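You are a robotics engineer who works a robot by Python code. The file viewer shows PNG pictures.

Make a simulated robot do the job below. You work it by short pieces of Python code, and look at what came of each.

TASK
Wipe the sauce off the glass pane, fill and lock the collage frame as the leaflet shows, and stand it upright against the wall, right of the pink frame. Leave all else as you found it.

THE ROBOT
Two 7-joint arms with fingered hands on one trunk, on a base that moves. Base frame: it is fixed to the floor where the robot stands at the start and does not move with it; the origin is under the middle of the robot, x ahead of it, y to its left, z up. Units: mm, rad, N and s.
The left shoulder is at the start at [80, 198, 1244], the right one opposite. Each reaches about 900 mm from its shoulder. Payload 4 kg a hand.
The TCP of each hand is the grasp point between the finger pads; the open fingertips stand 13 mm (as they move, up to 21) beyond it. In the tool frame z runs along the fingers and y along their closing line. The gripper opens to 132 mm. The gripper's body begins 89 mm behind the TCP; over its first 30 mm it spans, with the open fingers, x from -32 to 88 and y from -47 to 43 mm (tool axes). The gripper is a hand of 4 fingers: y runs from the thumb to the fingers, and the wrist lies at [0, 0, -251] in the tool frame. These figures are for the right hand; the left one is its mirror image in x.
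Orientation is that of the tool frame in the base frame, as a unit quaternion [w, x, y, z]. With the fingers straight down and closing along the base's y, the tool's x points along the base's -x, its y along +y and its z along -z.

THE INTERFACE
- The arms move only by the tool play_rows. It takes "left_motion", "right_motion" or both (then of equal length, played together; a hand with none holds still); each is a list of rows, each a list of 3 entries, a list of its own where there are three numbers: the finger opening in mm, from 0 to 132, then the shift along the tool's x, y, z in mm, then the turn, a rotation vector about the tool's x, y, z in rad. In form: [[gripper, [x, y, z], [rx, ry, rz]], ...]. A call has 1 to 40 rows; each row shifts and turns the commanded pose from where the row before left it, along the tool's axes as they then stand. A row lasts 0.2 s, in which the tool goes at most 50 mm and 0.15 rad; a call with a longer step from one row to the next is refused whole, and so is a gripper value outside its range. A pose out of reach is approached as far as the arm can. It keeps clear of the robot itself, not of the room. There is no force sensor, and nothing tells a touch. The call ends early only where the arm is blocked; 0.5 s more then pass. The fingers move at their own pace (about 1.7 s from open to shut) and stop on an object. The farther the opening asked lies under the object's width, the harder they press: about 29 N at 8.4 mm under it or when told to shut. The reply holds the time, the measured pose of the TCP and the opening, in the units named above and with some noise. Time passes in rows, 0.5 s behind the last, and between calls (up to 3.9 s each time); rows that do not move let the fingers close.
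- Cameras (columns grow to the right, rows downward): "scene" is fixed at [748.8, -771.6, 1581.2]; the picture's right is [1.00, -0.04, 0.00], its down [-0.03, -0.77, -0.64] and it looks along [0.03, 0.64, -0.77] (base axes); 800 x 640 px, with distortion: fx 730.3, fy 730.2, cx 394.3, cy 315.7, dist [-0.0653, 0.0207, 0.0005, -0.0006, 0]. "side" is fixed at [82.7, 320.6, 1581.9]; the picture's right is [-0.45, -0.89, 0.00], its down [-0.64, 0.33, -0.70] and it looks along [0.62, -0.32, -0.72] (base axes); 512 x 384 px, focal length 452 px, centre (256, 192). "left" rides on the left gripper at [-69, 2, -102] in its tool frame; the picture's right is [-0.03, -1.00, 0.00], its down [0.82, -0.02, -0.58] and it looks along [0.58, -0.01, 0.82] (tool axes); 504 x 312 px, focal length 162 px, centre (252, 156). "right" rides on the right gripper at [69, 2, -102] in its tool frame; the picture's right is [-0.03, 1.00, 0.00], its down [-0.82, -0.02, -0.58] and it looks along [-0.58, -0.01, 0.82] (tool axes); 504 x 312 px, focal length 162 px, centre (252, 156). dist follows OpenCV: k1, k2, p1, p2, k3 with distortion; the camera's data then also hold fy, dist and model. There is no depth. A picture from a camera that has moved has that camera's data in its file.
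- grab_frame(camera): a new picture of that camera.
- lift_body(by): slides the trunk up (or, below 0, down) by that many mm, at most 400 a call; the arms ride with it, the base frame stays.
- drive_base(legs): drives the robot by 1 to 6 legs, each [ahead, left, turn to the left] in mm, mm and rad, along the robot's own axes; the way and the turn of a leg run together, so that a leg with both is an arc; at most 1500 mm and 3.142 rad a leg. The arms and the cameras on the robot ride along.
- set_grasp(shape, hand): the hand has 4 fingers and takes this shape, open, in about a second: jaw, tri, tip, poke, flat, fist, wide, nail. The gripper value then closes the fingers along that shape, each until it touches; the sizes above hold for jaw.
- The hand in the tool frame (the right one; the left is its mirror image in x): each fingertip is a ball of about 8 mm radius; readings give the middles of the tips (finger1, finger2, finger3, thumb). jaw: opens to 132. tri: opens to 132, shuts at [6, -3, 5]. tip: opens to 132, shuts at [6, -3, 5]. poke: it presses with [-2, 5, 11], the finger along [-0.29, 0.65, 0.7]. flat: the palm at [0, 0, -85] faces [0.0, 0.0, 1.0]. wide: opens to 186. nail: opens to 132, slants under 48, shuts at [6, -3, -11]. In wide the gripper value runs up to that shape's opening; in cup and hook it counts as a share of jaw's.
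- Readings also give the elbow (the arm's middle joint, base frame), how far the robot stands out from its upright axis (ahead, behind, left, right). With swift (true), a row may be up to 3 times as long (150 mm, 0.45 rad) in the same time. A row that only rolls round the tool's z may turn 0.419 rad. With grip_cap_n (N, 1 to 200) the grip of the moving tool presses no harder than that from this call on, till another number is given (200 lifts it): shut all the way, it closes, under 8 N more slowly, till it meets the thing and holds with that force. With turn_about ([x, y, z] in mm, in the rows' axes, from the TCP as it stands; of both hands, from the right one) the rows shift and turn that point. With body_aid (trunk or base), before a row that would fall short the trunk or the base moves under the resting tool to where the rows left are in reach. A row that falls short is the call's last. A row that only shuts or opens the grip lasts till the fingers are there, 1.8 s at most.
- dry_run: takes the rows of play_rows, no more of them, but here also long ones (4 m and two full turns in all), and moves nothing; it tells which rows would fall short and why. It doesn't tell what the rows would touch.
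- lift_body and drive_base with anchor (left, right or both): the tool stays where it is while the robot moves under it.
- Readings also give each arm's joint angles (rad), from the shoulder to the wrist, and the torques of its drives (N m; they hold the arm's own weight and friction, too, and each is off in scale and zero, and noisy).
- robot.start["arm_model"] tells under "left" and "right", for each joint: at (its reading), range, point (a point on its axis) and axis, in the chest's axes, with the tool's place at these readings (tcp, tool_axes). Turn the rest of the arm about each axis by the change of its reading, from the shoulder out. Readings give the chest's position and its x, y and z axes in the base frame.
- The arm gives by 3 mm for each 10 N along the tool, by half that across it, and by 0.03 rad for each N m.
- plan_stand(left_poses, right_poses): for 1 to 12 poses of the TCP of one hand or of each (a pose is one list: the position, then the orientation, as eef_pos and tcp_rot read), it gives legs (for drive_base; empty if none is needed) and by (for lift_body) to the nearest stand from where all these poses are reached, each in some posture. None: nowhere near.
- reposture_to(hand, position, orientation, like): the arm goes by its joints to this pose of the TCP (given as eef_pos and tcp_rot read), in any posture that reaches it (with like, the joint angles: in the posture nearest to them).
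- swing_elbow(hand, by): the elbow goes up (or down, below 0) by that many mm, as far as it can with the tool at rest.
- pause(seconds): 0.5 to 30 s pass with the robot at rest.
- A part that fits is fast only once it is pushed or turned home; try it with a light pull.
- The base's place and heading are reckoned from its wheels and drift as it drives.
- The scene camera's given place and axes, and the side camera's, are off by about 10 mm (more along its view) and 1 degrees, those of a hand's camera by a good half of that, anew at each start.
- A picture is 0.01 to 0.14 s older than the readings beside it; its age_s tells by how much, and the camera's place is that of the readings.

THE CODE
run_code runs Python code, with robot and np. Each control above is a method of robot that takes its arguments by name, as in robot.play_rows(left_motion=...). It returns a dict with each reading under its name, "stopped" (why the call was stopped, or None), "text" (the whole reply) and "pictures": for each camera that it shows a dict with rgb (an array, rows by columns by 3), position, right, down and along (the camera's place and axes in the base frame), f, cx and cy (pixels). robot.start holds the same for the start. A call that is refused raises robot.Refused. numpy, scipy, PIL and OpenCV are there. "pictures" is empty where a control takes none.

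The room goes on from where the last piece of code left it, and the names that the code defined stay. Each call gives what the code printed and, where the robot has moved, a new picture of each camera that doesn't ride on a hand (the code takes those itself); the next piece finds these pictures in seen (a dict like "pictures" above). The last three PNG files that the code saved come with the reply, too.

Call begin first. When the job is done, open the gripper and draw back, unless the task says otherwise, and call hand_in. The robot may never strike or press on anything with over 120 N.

Request:
begin()

```text
The code runs in /workdir/runs/start0.
time_s: 0.0
left_eef_pos: [401.8, 345.2, 857.8]
left_tcp_rot: [-0.001, 0.0, 1.0, 0.0]
left_opening: 131.9
left_shape: jaw
left_fingertips: [[-18.1, 74.5, 5.7], [18.7, 74.1, 4.7], [18.1, -73.8, 5.5], [-18.2, -73.9, 5.6]]
left_joint angles: [0.429, -0.632, 1.536, 1.037, 1.002, -2.522, 2.142]
left_joint torques: [-0.36, 8.88, 15.94, 4.58, 0.12, 0.02, 0.04]
left_elbow: [130.7, 217.4, 1033.1]
right_eef_pos: [383.1, -67.0, 900.2]
right_tcp_rot: [0.0, 0.0, 1.0, 0.0]
right_opening: 131.8
right_shape: jaw
right_fingertips: [[18.0, 73.5, 4.9], [-18.3, 74.3, 5.4], [-18.5, -73.8, 4.7], [17.3, -74.0, 4.9]]
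right_joint angles: [-0.407, -0.721, 1.604, 1.176, 1.847, 2.861, 0.682]
right_joint torques: [-0.78, 5.88, 12.85, 7.1, 0.21, 0.19, 0.17]
right_elbow: [121.7, -179.4, 1041.4]
trunk travel left (down, up): [-654.0, 186.0]
robot x, y, heading: [-0.8, -0.4, -0.001]
stands out: [496.0, 275.0, 428.0, 315.0]
chest position: [1.9, 1.1, 1243.4]
chest axes: [[1.0, 0.0, -0.0012], [0.0, 1.0, -0.0005], [0.0012, 0.0005, 1.0]]
at 0 s; pictures: scene, side
```

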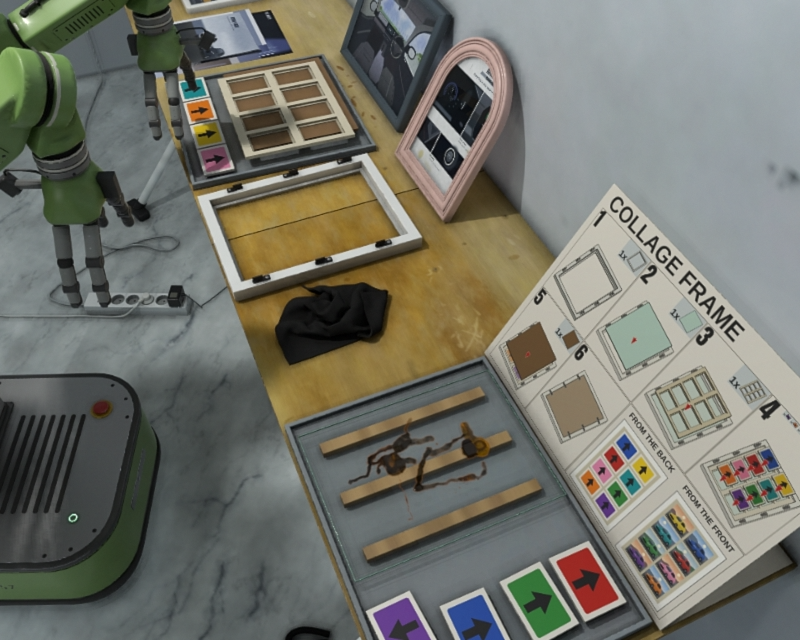

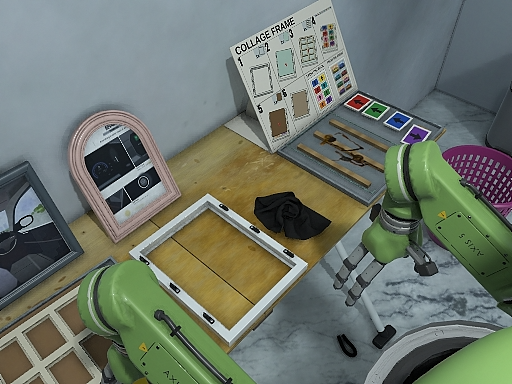

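```python
from PIL import Image
import json
print(robot.start.keys())
print(json.dumps(robot.start['arm_model'],default=lambda o:o.tolist()))
P={}
for c in ['scene','side','left','right']:
    r=robot.grab_frame(camera=c)
    P[c]=r['pictures'][c]
    print(c,{k:v for k,v in P[c].items() if k!='rgb'})
def save(img,name,scale=1,box=None):
    im=Image.fromarray(img)
    if box: im=im.crop(box)
    if scale!=1: im=im.resize((int(im.width*scale),int(im.height*scale)),Image.LANCZOS)
    im.save(name)
save(P['scene']['rgb'],'a.png',3.5,(480,170,800,640))
save(P['left']['rgb'],'b.png',2)
save(P['right']['rgb'],'c.png',2)
print(r['text'])
```

```text
dict_keys(['stopped', 'text', 'time_s', 'left_eef_pos', 'left_tcp_rot', 'left_opening', 'left_shape', 'left_fingertips', 'left_joint angles', 'left_joint torques', 'left_elbow', 'right_eef_pos', 'right_tcp_rot', 'right_opening', 'right_shape', 'right_fingertips', 'right_joint angles', 'right_joint torques', 'right_elbow', 'trunk travel left (down, up)', 'robot x, y, heading', 'stands out', 'chest position', 'chest axes', 'pictures', 'arm_model'])
{"left": {"at": [0.43005, -0.63181, 1.53572, 1.0362, 1.00112, -2.52183, 2.14169], "range": [[-1.8675, 1.8675], [-1.15192, 2.16421], [-0.45379, 1.65806], [0.03491, 2.56563], [-2.86234, 2.86234], [-2.86234, 2.86234], [-3.00197, 3.00197]], "point": [[78.3, 196.9, 100.4], [78.5, 196.9, 0.3], [-11.5, 155.6, -135.3], [128.7, 220.0, -210.7], [223.3, 263.4, -208.9], [399.1, 344.0, -133.8], [399.2, 344.1, -203.8]], "axis": [[-0.0012, -0.0005, 1.0], [0.417, -0.9089, 0.0001], [0.417, -0.9089, 0.0001], [0.417, -0.9089, 0.0001], [-0.8472, -0.3887, -0.3621], [-0.469, -0.729, 0.4986], [-0.0018, -0.001, 1.0]], "slides": [false, false, false, false, false, false, false], "tcp": [399.6, 344.3, -385.1], "tool_axes":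 [[-1.0, 0.0003, -0.0018], [0.0003, 1.0, 0.001], [0.0018, 0.001, -1.0]]}, "right": {"at": [-0.40649, -0.72012, 1.60448, 1.17688, 1.84726, 2.86007, 0.68312], "range": [[-1.8675, 1.8675], [-1.15192, 2.16421], [-0.45379, 1.65806], [0.03491, 2.56563], [-2.86234, 2.86234], [-2.86234, 2.86234], [-3.00197, 3.00197]], "point": [[78.3, -198.2, 100.2], [78.5, -198.1, 0.1], [-23.1, -241.9, -126.2], [117.3, -181.4, -204.6], [211.9, -140.7, -190.3], [379.9, -68.4, -92.3], [380.1, -68.3, -162.3]], "axis": [[0.0012, 0.0005, -1.0], [0.3954, -0.9185, 0.0], [0.3954, -0.9185, 0.0], [0.3954, -0.9185, 0.0], [0.8096, 0.3486, 0.4722], [0.6728, 0.547, -0.4981], [0.002, 0.0013, -1.0]], "slides": [false, false, false, false, false, false, false], "tcp": [380.4, -68.0, -343.6], "tool_axes": [[-1.0, 0.0003, -0.002], [0.0003, 1.0, 0.0013], [0.002, 0.0013, -1.0]]}}
scene {'position': array([ 748.8, -771.6, 1581.2]), 'right': array([ 0.999, -0.045,  0.   ]), 'down': array([-0.0345, -0.7673, -0.6403]), 'along': array([ 0.0288,  0.6397, -0.7681]), 'f': 730.3, 'cx': 394.3, 'cy': 315.7, 'fy': 730.2, 'dist': array([-0.0653,  0.0207,  0.0005, -0.0006,  0.    ]), 'model': 'radial', 'age_s': 0.064}
side {'position': array([  82.7,  320.6, 1581.9]), 'right': array([-0.4531, -0.8915,  0.    ]), 'down': array([-0.6406,  0.3256, -0.6954]), 'along': array([ 0.6199, -0.3151, -0.7186]), 'f': 451.5, 'cx': 256.0, 'cy': 192.0, 'age_s': 0.101}
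left {'position': array([470.4, 346.9, 960. ]), 'right': array([ 2.680e-02, -9.997e-01, -7.000e-04]), 'down': array([-0.8153, -0.0222,  0.5787]), 'along': array([-0.5785, -0.0149, -0.8156]), 'f': 162.0, 'cx': 252.0, 'cy': 156.0, 'age_s': 0.042}
right {'position': array([ 312.8,  -67.6, 1001.2]), 'right': array([0.0269, 0.9997, 0.0014]), 'down': array([ 0.8154, -0.0228,  0.5785]), 'along': array([ 0.5783, -0.0145, -0.8157]), 'f': 162.0, 'cx': 252.0, 'cy': 156.0, 'age_s': 0.026}
taken
at 0 s; pictures: a.png, b.png, c.png
```

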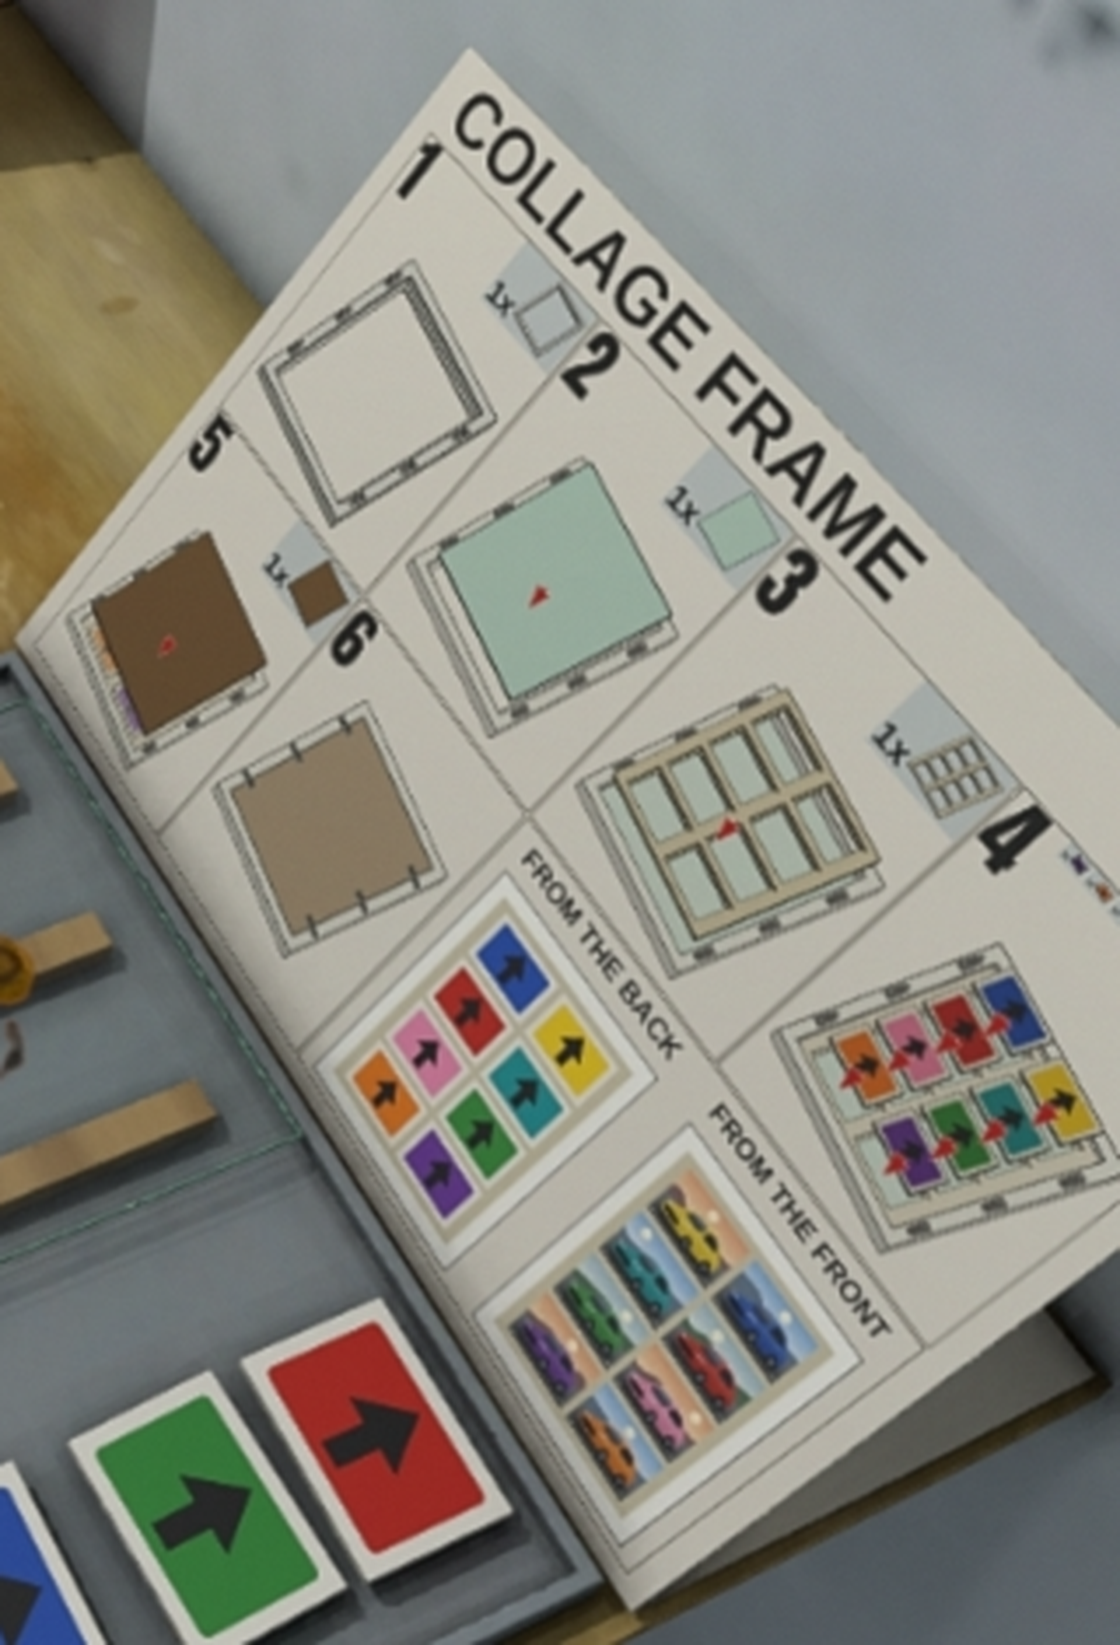

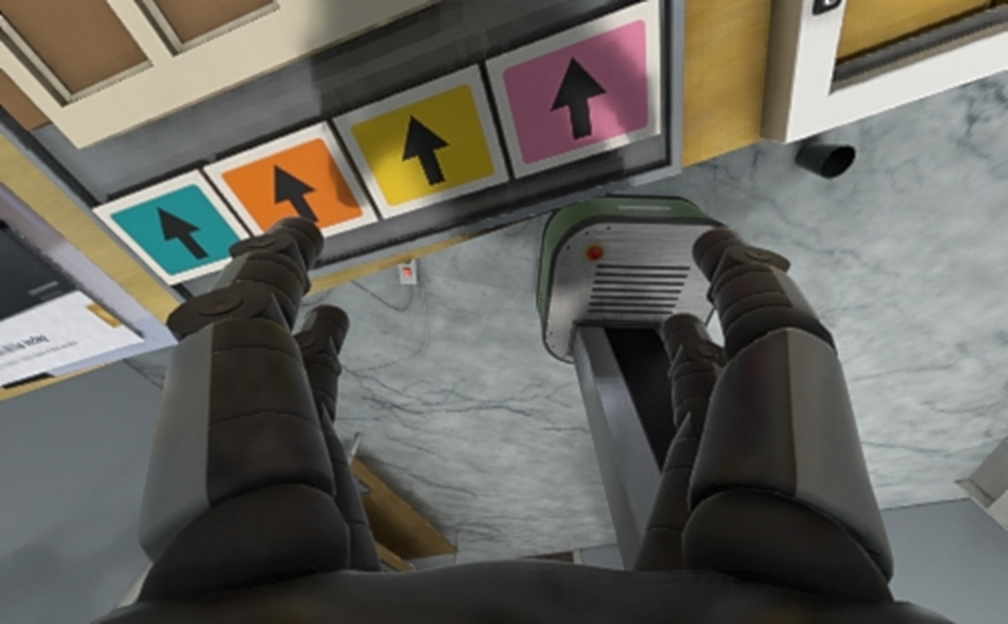

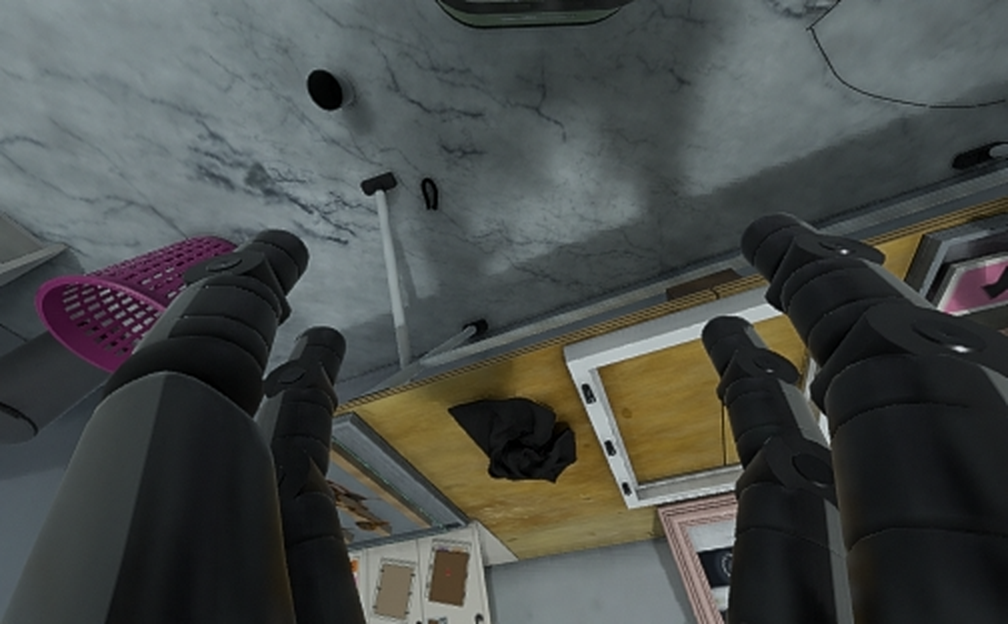

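```python
save(P['scene']['rgb'],'a.png',4.5,(150,30,440,310))
save(P['scene']['rgb'],'b.png',3.5,(260,270,660,640))
save(P['side']['rgb'],'c.png',3)
```

```text
at 0 s; pictures: a.png, b.png, c.png
```

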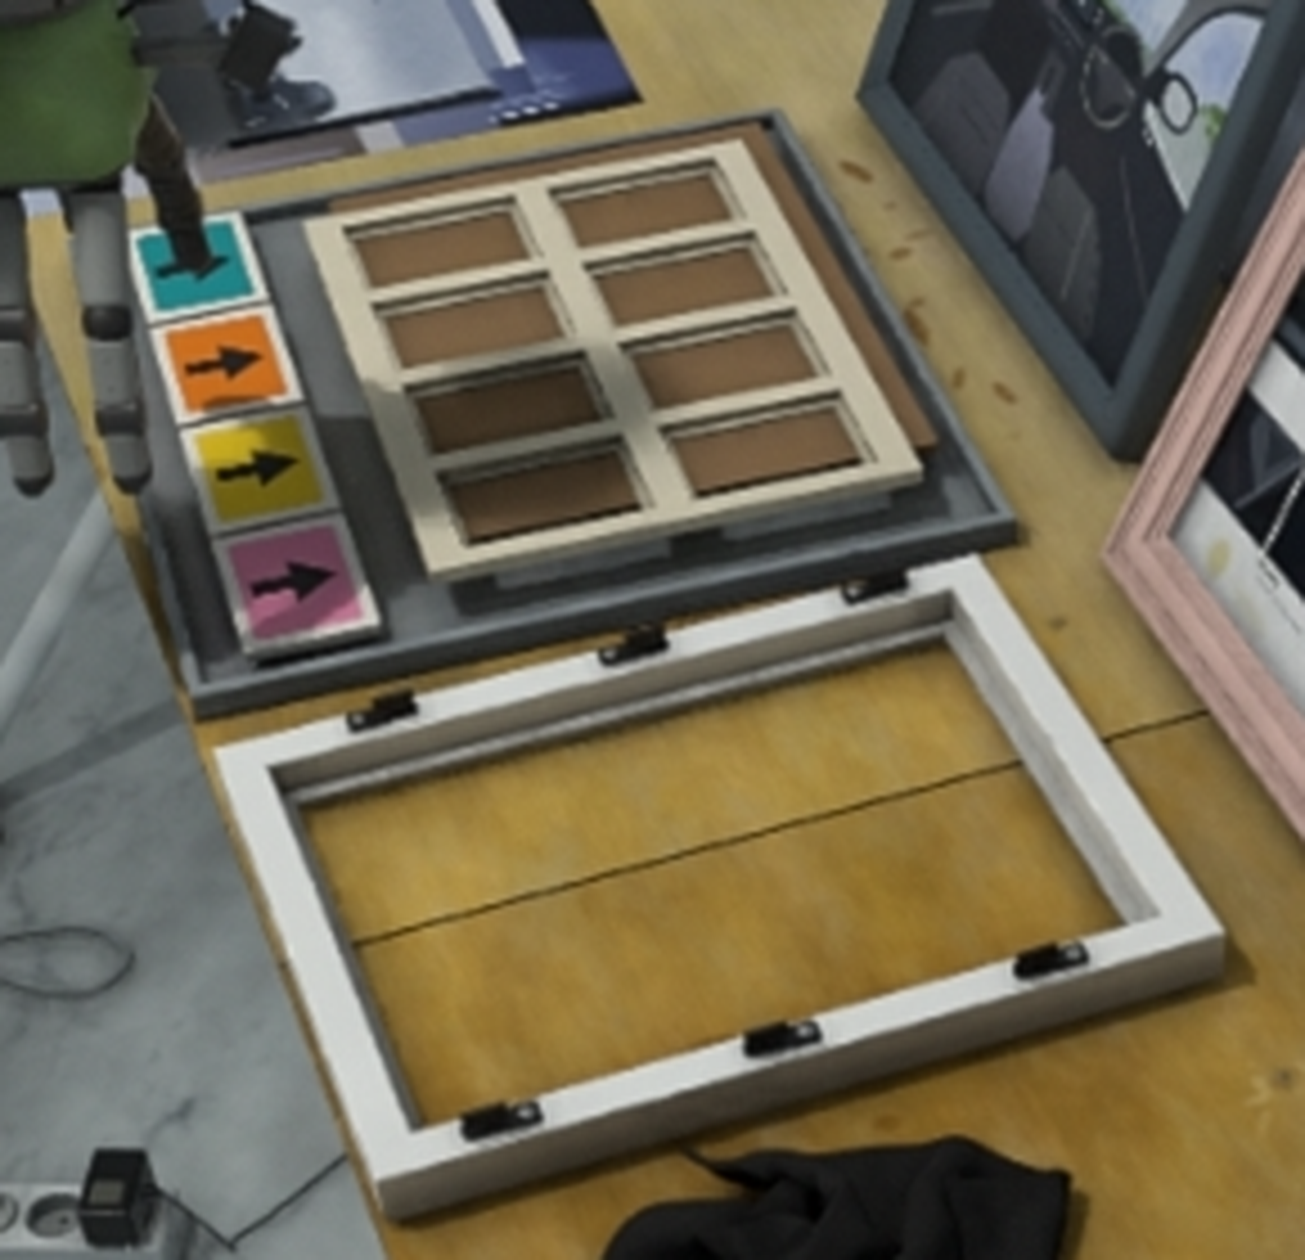

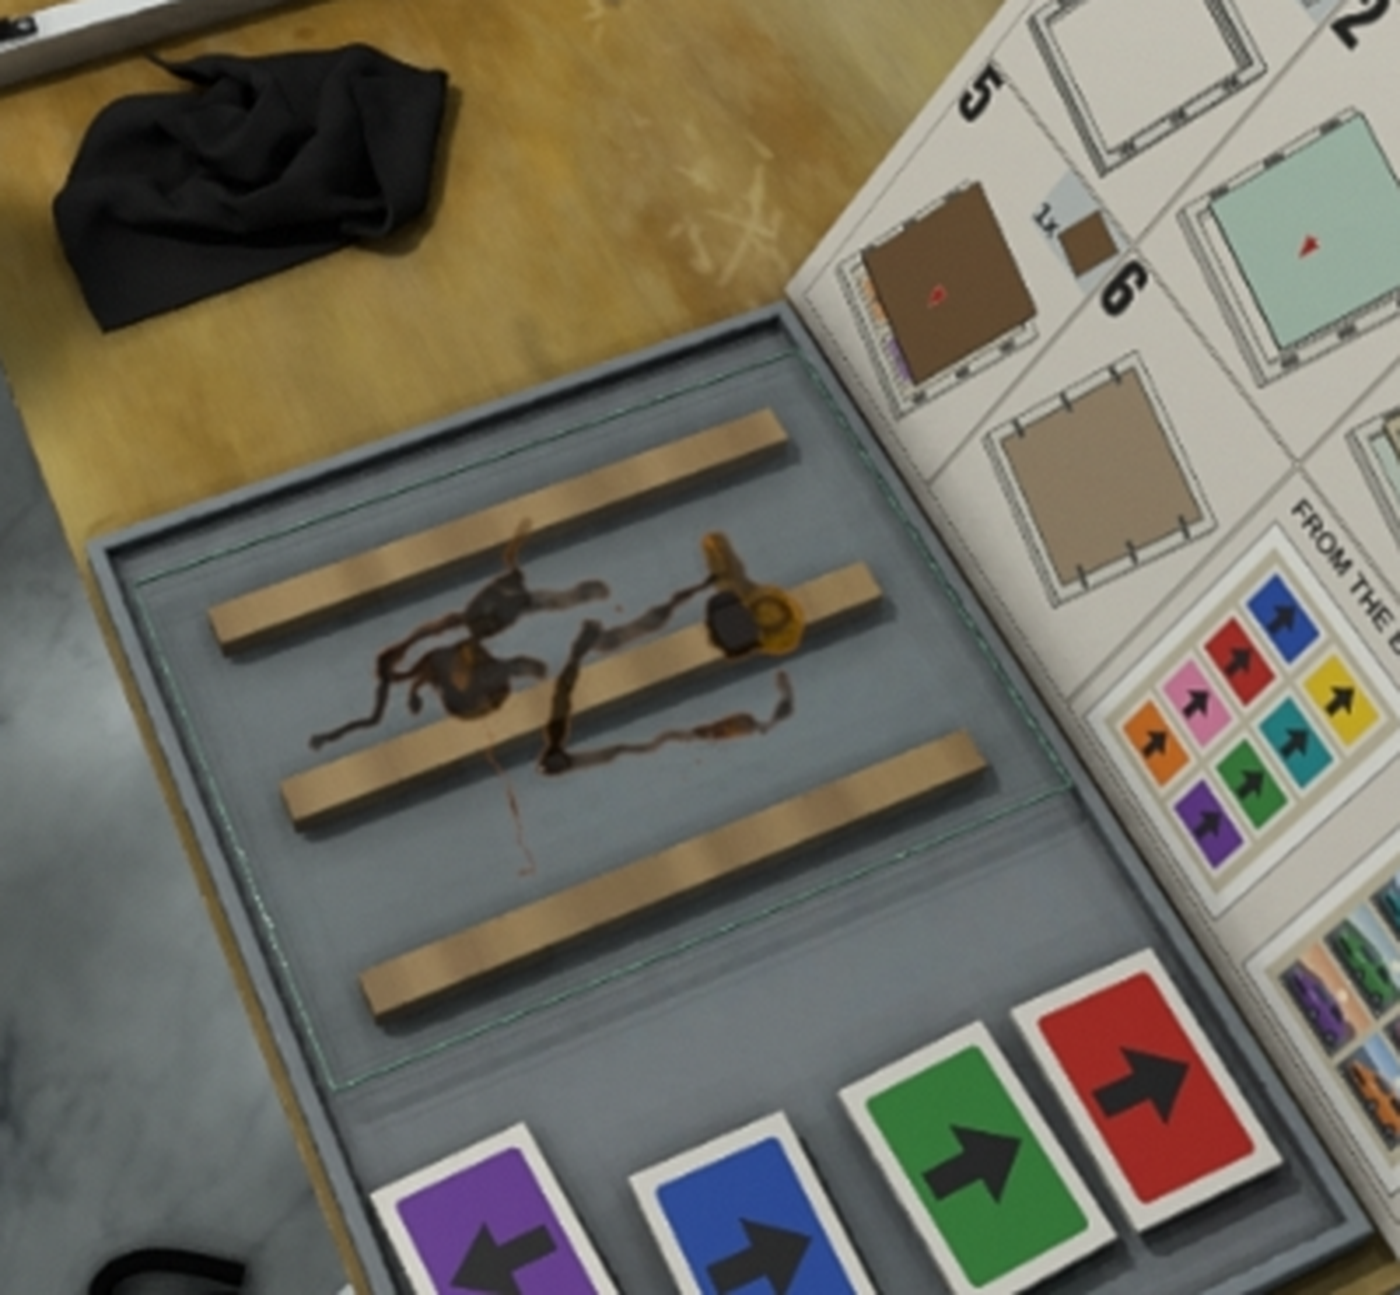

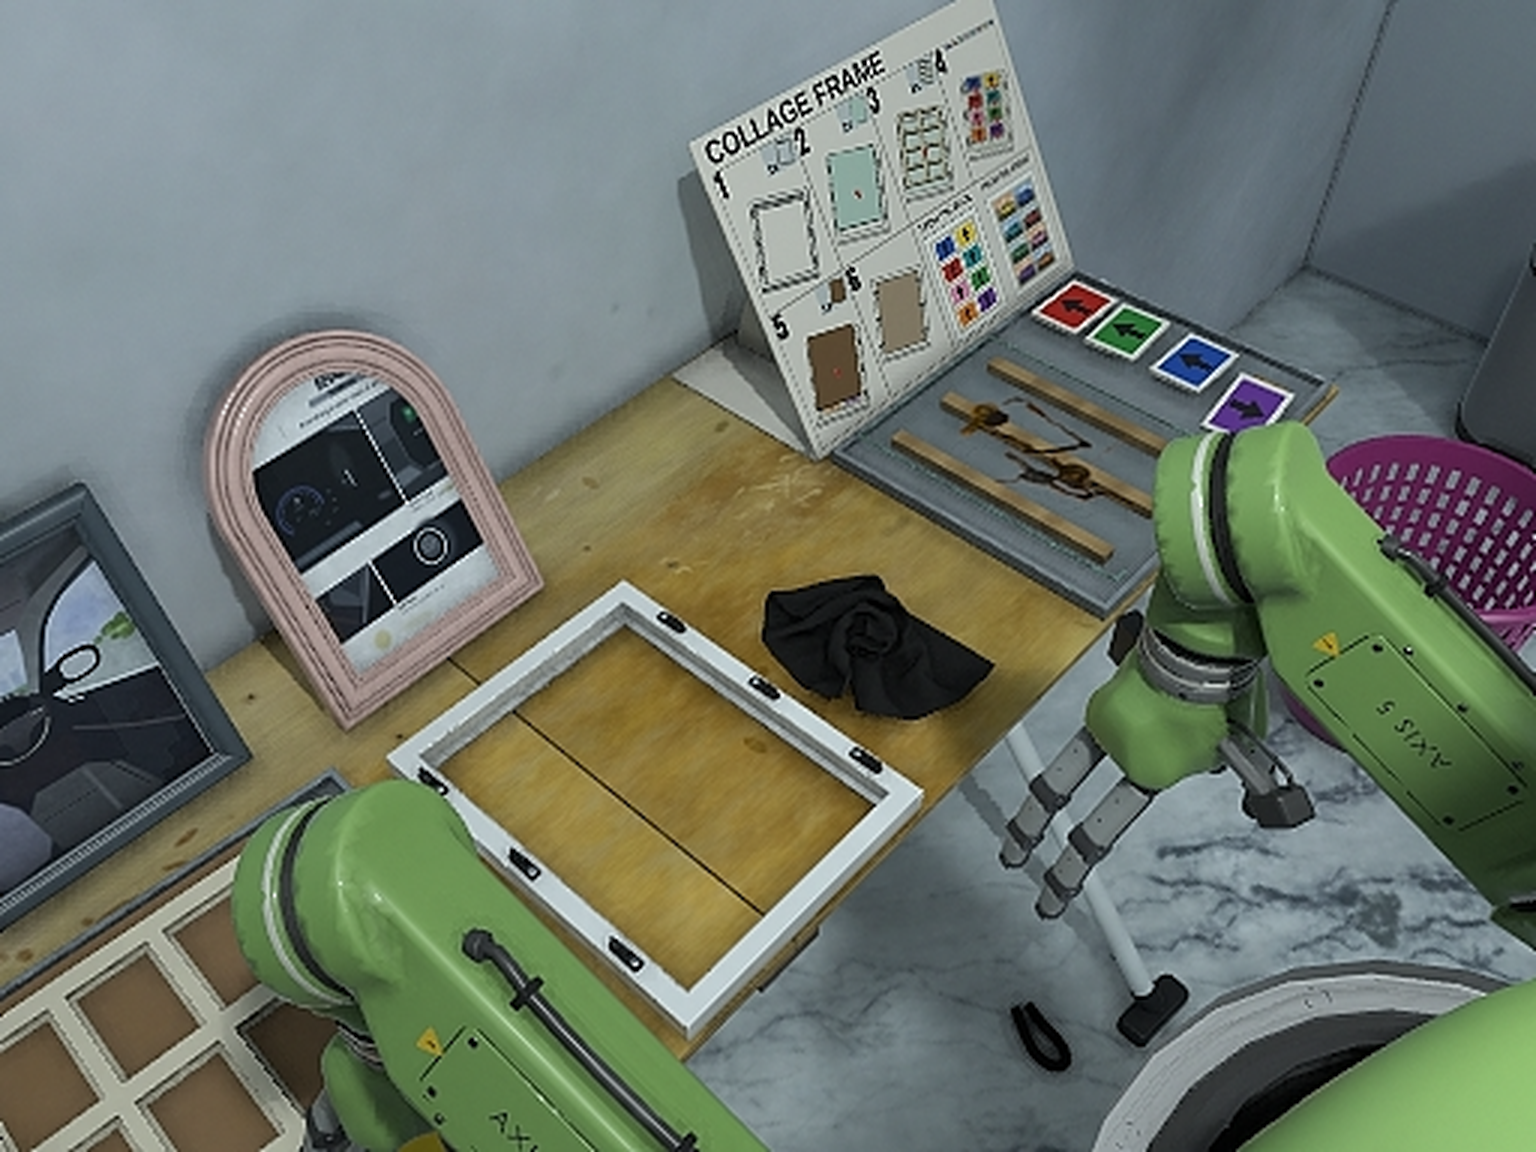

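```python
import cv2
from scipy.spatial.transform import Rotation as R
from scipy.optimize import least_squares
np.set_printoptions(precision=2,suppress=True,linewidth=150)
def Kmat(c): return np.array([[c['f'],0,c['cx']],[0,c.get('fy',c['f']),c['cy']],[0,0,1.]])
def camR(c):
    M=np.array([c['right'],c['down'],c['along']],float)
    u,s,vt=np.linalg.svd(M); return u@vt
def ray(c,uv):
    d=c.get('dist',None)
    p=cv2.undistortPoints(np.array([[uv]],float),Kmat(c),None if d is None else np.array(d,float))[0,0]
    v=camR(c).T@np.array([p[0],p[1],1.]); return np.array(c['position'],float),v/np.linalg.norm(v)
def proj(c,X):
    X=np.atleast_2d(np.array(X,float))
    Y=(X-np.array(c['position']))@camR(c).T
    d=c.get('dist',None)
    p,_=cv2.projectPoints(Y,np.zeros(3),np.zeros(3),Kmat(c),None if d is None else np.array(d,float))
    return p[:,0,:]
def onz(c,uv,z):
    o,v=ray(c,uv); return o+v*(z-o[2])/v[2]
def tri(obs):
    A=np.zeros((3,3));b=np.zeros(3);rs=[ray(c,uv) for c,uv in obs]
    for o,v in rs:
        M=np.eye(3)-np.outer(v,v);A+=M;b+=M@o
    X=np.linalg.solve(A,b)
    return X,[round(float(np.linalg.norm(np.cross(X-o,v))),1) for o,v in rs]
S0=P['scene'];D0=P['side'];L0=P['left'];R0=P['right']
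pts={'f_nl':((198.2,196.7),(230,343.3)),'f_fl':((366.7,153.3),(130,251.7)),'f_fr':((421.6,237.8),(208.3,194)),'f_nr':((234.4,292.7),(307,264)),
'pink_l':((150+1105/4.5,30+555/4.5),(345/3,728/3)),
'leaf_top':((480+470/3.5,170+48/3.5),(690/3,142/3)),
'leaf_bl':((260+790/3.5,270+290/3.5),(815/3,458/3)),
'tray_nl':((260+88/3.5,270+540/3.5),(1105/3,612/3)),
'slat1':((260+210/3.5,270+612/3.5),(1103/3,553/3)),
'slat1f':((260+770/3.5,270+408/3.5),(892/3,436/3)),
'red':((260+1150/3.5,270+950/3.5),(1070/3,280/3)),
}
for k,(a,b) in pts.items(): print(k,*tri([(S0,a),(D0,b)]))
```

```text
f_nl [456.42 188.16 761.5 ] [2.0, 2.0]
f_fl [748.85 296.01 762.19] [2.6, 2.6]
f_fr [832.46  71.29 764.61] [2.7, 2.7]
f_nr [542.02 -37.23 765.87] [0.3, 0.3]
pink_l [802.94 318.72 744.2 ] [4.0, 4.0]
leaf_top [1047.89  -99.65 1014.71] [4.7, 4.7]
leaf_bl [ 909.88 -152.24  752.17] [4.1, 4.1]
tray_nl [ 628.74 -267.02  761.64] [0.6, 0.6]
slat1 [ 677.38 -302.27  769.12] [1.9, 1.9]
slat1f [ 890.86 -221.4   768.05] [2.6, 2.6]
red [ 972.8  -467.32  818.64] [2.0, 2.0]
at 0 s; pictures: none, as the robot has not moved
```

```python
from PIL import ImageDraw
TH=np.radians(20.2)
RT=R.from_rotvec([0,0,TH]).as_matrix()   # table->base
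def T2B(p): return np.array(p,float)@RT.T
def B2T(p): return np.array(p,float)@RT
def ortho(c,z,ur,vr,s=2,grid=50,name=None):
    # picture: up = +u (to wall), left = +v
    us=np.arange(ur[1],ur[0],-1/s); vs=np.arange(vr[1],vr[0],-1/s)
    U,V=np.meshgrid(us,vs,indexing='ij')
    X=T2B(np.stack([U,V,np.full_like(U,z)],-1).reshape(-1,3))
    Y=(X-np.array(c['position']))@camR(c).T
    x=Y[:,0]/Y[:,2];y=Y[:,1]/Y[:,2]
    d=c.get('dist',None)
    if d is not None:
        r2=x*x+y*y;k=1+d[0]*r2+d[1]*r2*r2+d[4]*r2**3
        x,y=x*k+2*d[2]*x*y+d[3]*(r2+2*x*x),y*k+d[2]*(r2+2*y*y)+2*d[3]*x*y
    mx=(x*c['f']+c['cx']);my=(y*c.get('fy',c['f'])+c['cy'])
    mx[Y[:,2]<=1]=-10
    im=cv2.remap(c['rgb'],mx.reshape(U.shape).astype(np.float32),my.reshape(U.shape).astype(np.float32),cv2.INTER_CUBIC)
    if not grid and not name: return im
    I=Image.fromarray(im);dr=ImageDraw.Draw(I,'RGBA')
    if grid:
        for u in np.arange(np.ceil(ur[0]/grid)*grid,ur[1],grid):
            yy=(ur[1]-u)*s;dr.line([(0,yy),(I.width,yy)],fill=(0,255,255,70));dr.text((2,yy+1),str(int(u)),fill=(255,0,0,255))
        for v in np.arange(np.ceil(vr[0]/grid)*grid,vr[1],grid):
            xx=(vr[1]-v)*s;dr.line([(xx,0),(xx,I.height)],fill=(0,255,255,70));dr.text((xx+2,2),str(int(v)),fill=(255,0,0,255))
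    if name: I.save(name)
    return np.array(I)
ortho(S0,760,(440,1000),(-900,450),1.2,name='a.png')
ortho(D0,760,(440,1000),(-900,450),1.2,name='b.png')
ortho(R0,0,(-100,1200),(-1200,800),0.7,100,name='c.png')
for k,(a,b) in pts.items(): print(k,B2T(tri([(S0,a),(D0,b)])[0]))
```

```text
f_nl [493.32  18.99 761.5 ]
f_fl [805.    19.22 762.19]
f_fr [ 805.87 -220.54  764.61]
f_nr [ 495.82 -222.09  765.87]
pink_l [863.6   21.86 744.2 ]
leaf_top [ 949.03 -455.35 1014.71]
leaf_bl [ 801.35 -457.06  752.17]
tray_nl [ 497.86 -467.7   761.64]
slat1 [ 531.34 -517.58  769.12]
slat1f [ 759.62 -515.39  768.05]
red [ 751.6  -774.48  818.64]
at 0 s; pictures: a.png, b.png, c.png
```

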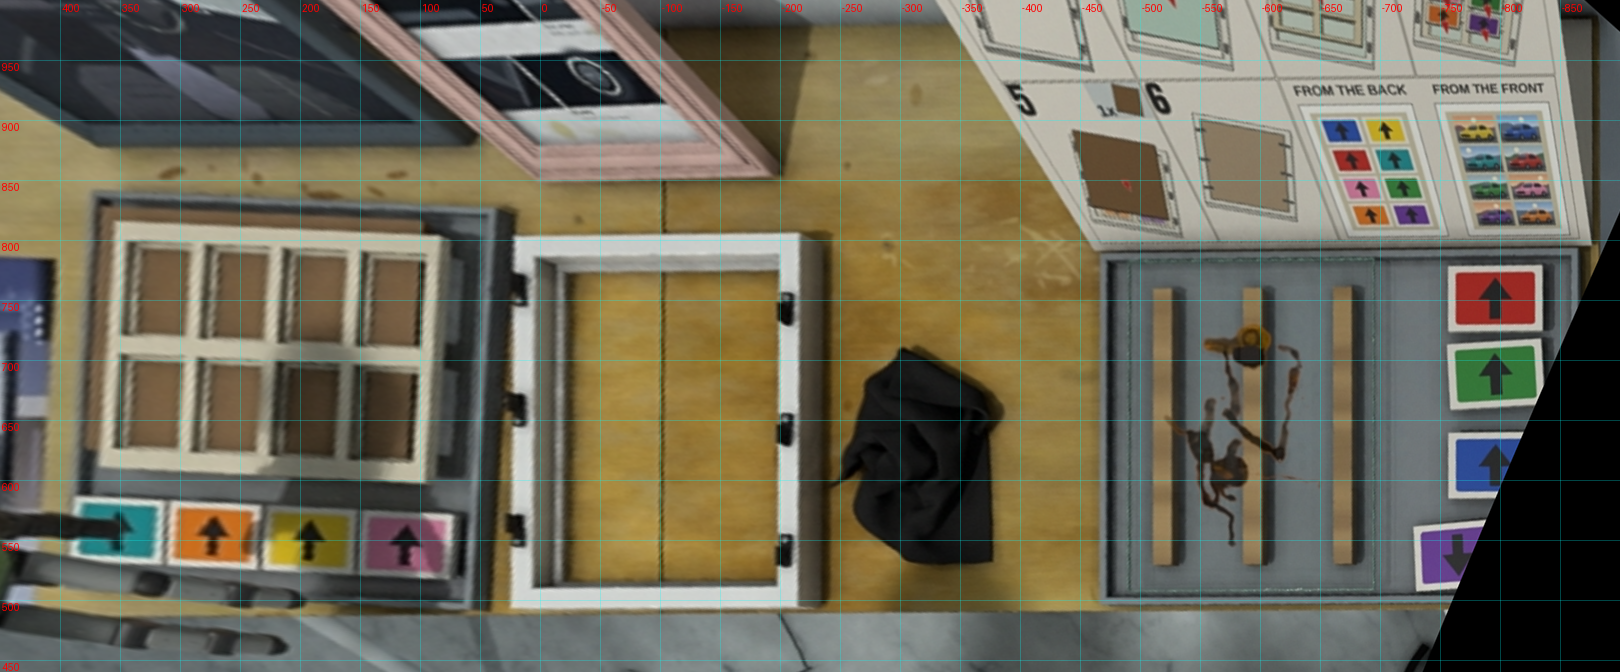

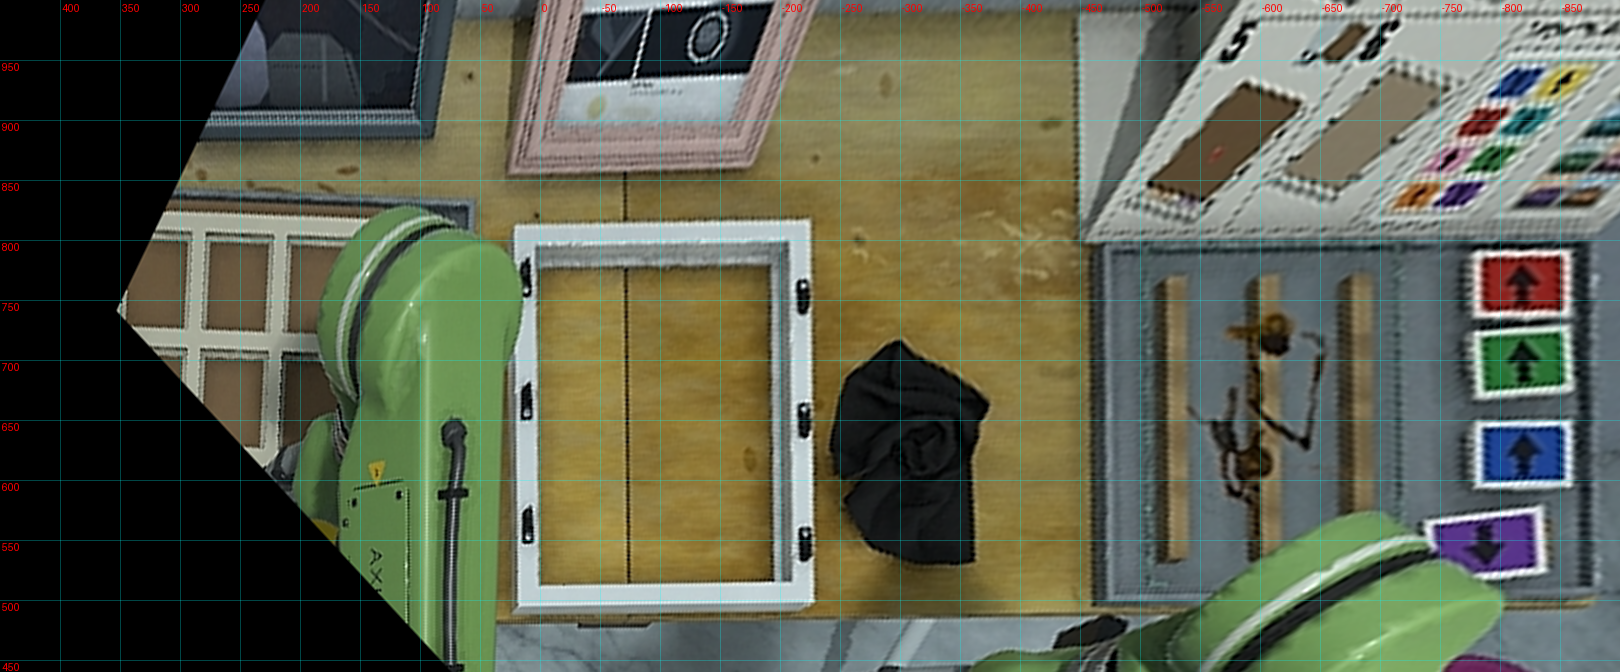

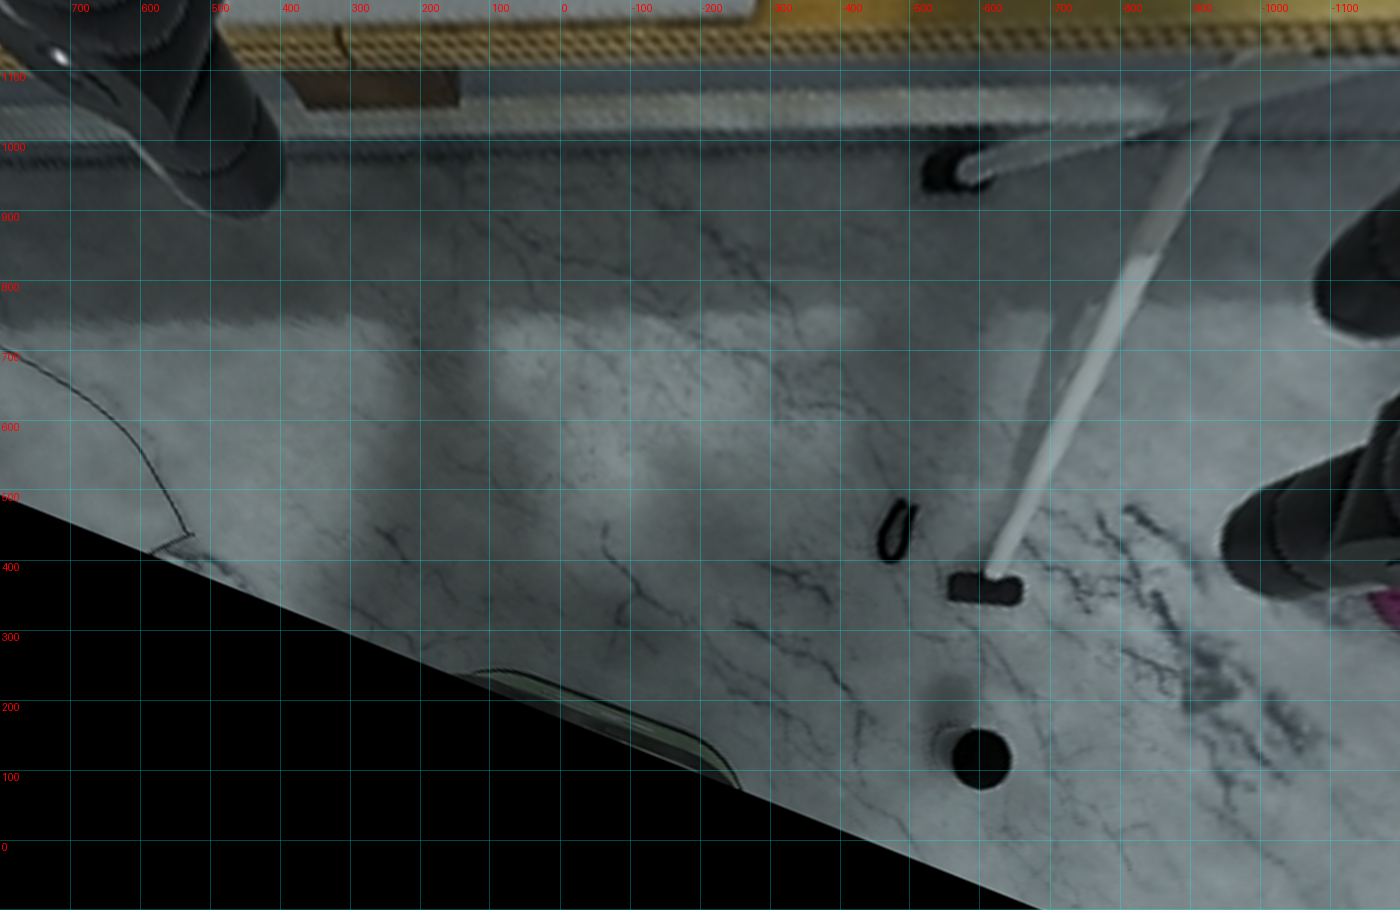

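```python
ortho(L0,0,(-900,900),(-1200,1200),0.6,100,name='a.png')
ortho(S0,0,(-400,1100),(-800,1200),0.7,100,name='b.png')
print('cup rim',B2T(tri([(R0,(324/2,89/2)),(L0,(840/2,160/2))])[0]),tri([(R0,(324/2,89/2)),(L0,(840/2,160/2))])[1])
print('cup base',B2T(onz(R0,(340/2,93/2),0)),B2T(onz(L0,(812/2,160/2),0)))
for uv in [(135,385),(158,440),(145,540),(100,595),(0,600),(0,376),(110,374)]:
    print(uv,onz(S0,uv,50),onz(S0,uv,200))
AM=robot.start['arm_model']
def fk(side,q,full=False):
    m=AM[side];Rm=np.eye(3);t=np.zeros(3);pts=[];axs=[]
    for i in range(7):
        a=np.array(m['axis'][i],float);a/=np.linalg.norm(a);p=np.array(m['point'][i],float)
        pts.append(Rm@p+t);axs.append(Rm@a)
        Ri=R.from_rotvec(a*(q[i]-m['at'][i])).as_matrix()
        t=Rm@(p-Ri@p)+t;Rm=Rm@Ri
    pos=Rm@np.array(m['tcp'])+t;Ro=Rm@np.array(m['tool_axes']).T
    return (pos,Ro,np.array(pts),np.array(axs)) if full else (pos,Ro)
print(fk('left',robot.start['left_joint angles']))
print([a for a in dir(robot) if not a.startswith('_')])
import time
```

```text
cup rim [ 134.42 -573.99   78.59] [10.5, 10.5]
cup base [ 136.14 -568.37    0.  ] [ 128.99 -575.73    0.  ]
(135, 385) [135.84 303.73  50.  ] [195.89 198.39 200.  ]
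(158, 440) [220.59 140.11  50.  ] [272.34  50.8  200.  ]
(145, 540) [ 230.95 -112.01   50.  ] [ 281.68 -176.62  200.  ]
(100, 595) [ 155.29 -230.68   50.  ] [ 213.43 -283.67  200.  ]
(0, 600) [ -55.68 -235.5    50.  ] [  23.13 -288.01  200.  ]
(0, 376) [-225.36  346.34   50.  ] [-129.93  236.82  200.  ]
(110, 374) [ 64.2  340.97  50.  ] [131.27 231.98 200.  ]
(array([ 399.93,  343.85, -384.8 ]), array([[-1.,  0.,  0.],
       [ 0.,  1.,  0.],
       [-0.,  0., -1.]]))
['Refused', 'start']
at 0 s; pictures: a.png, b.png
```

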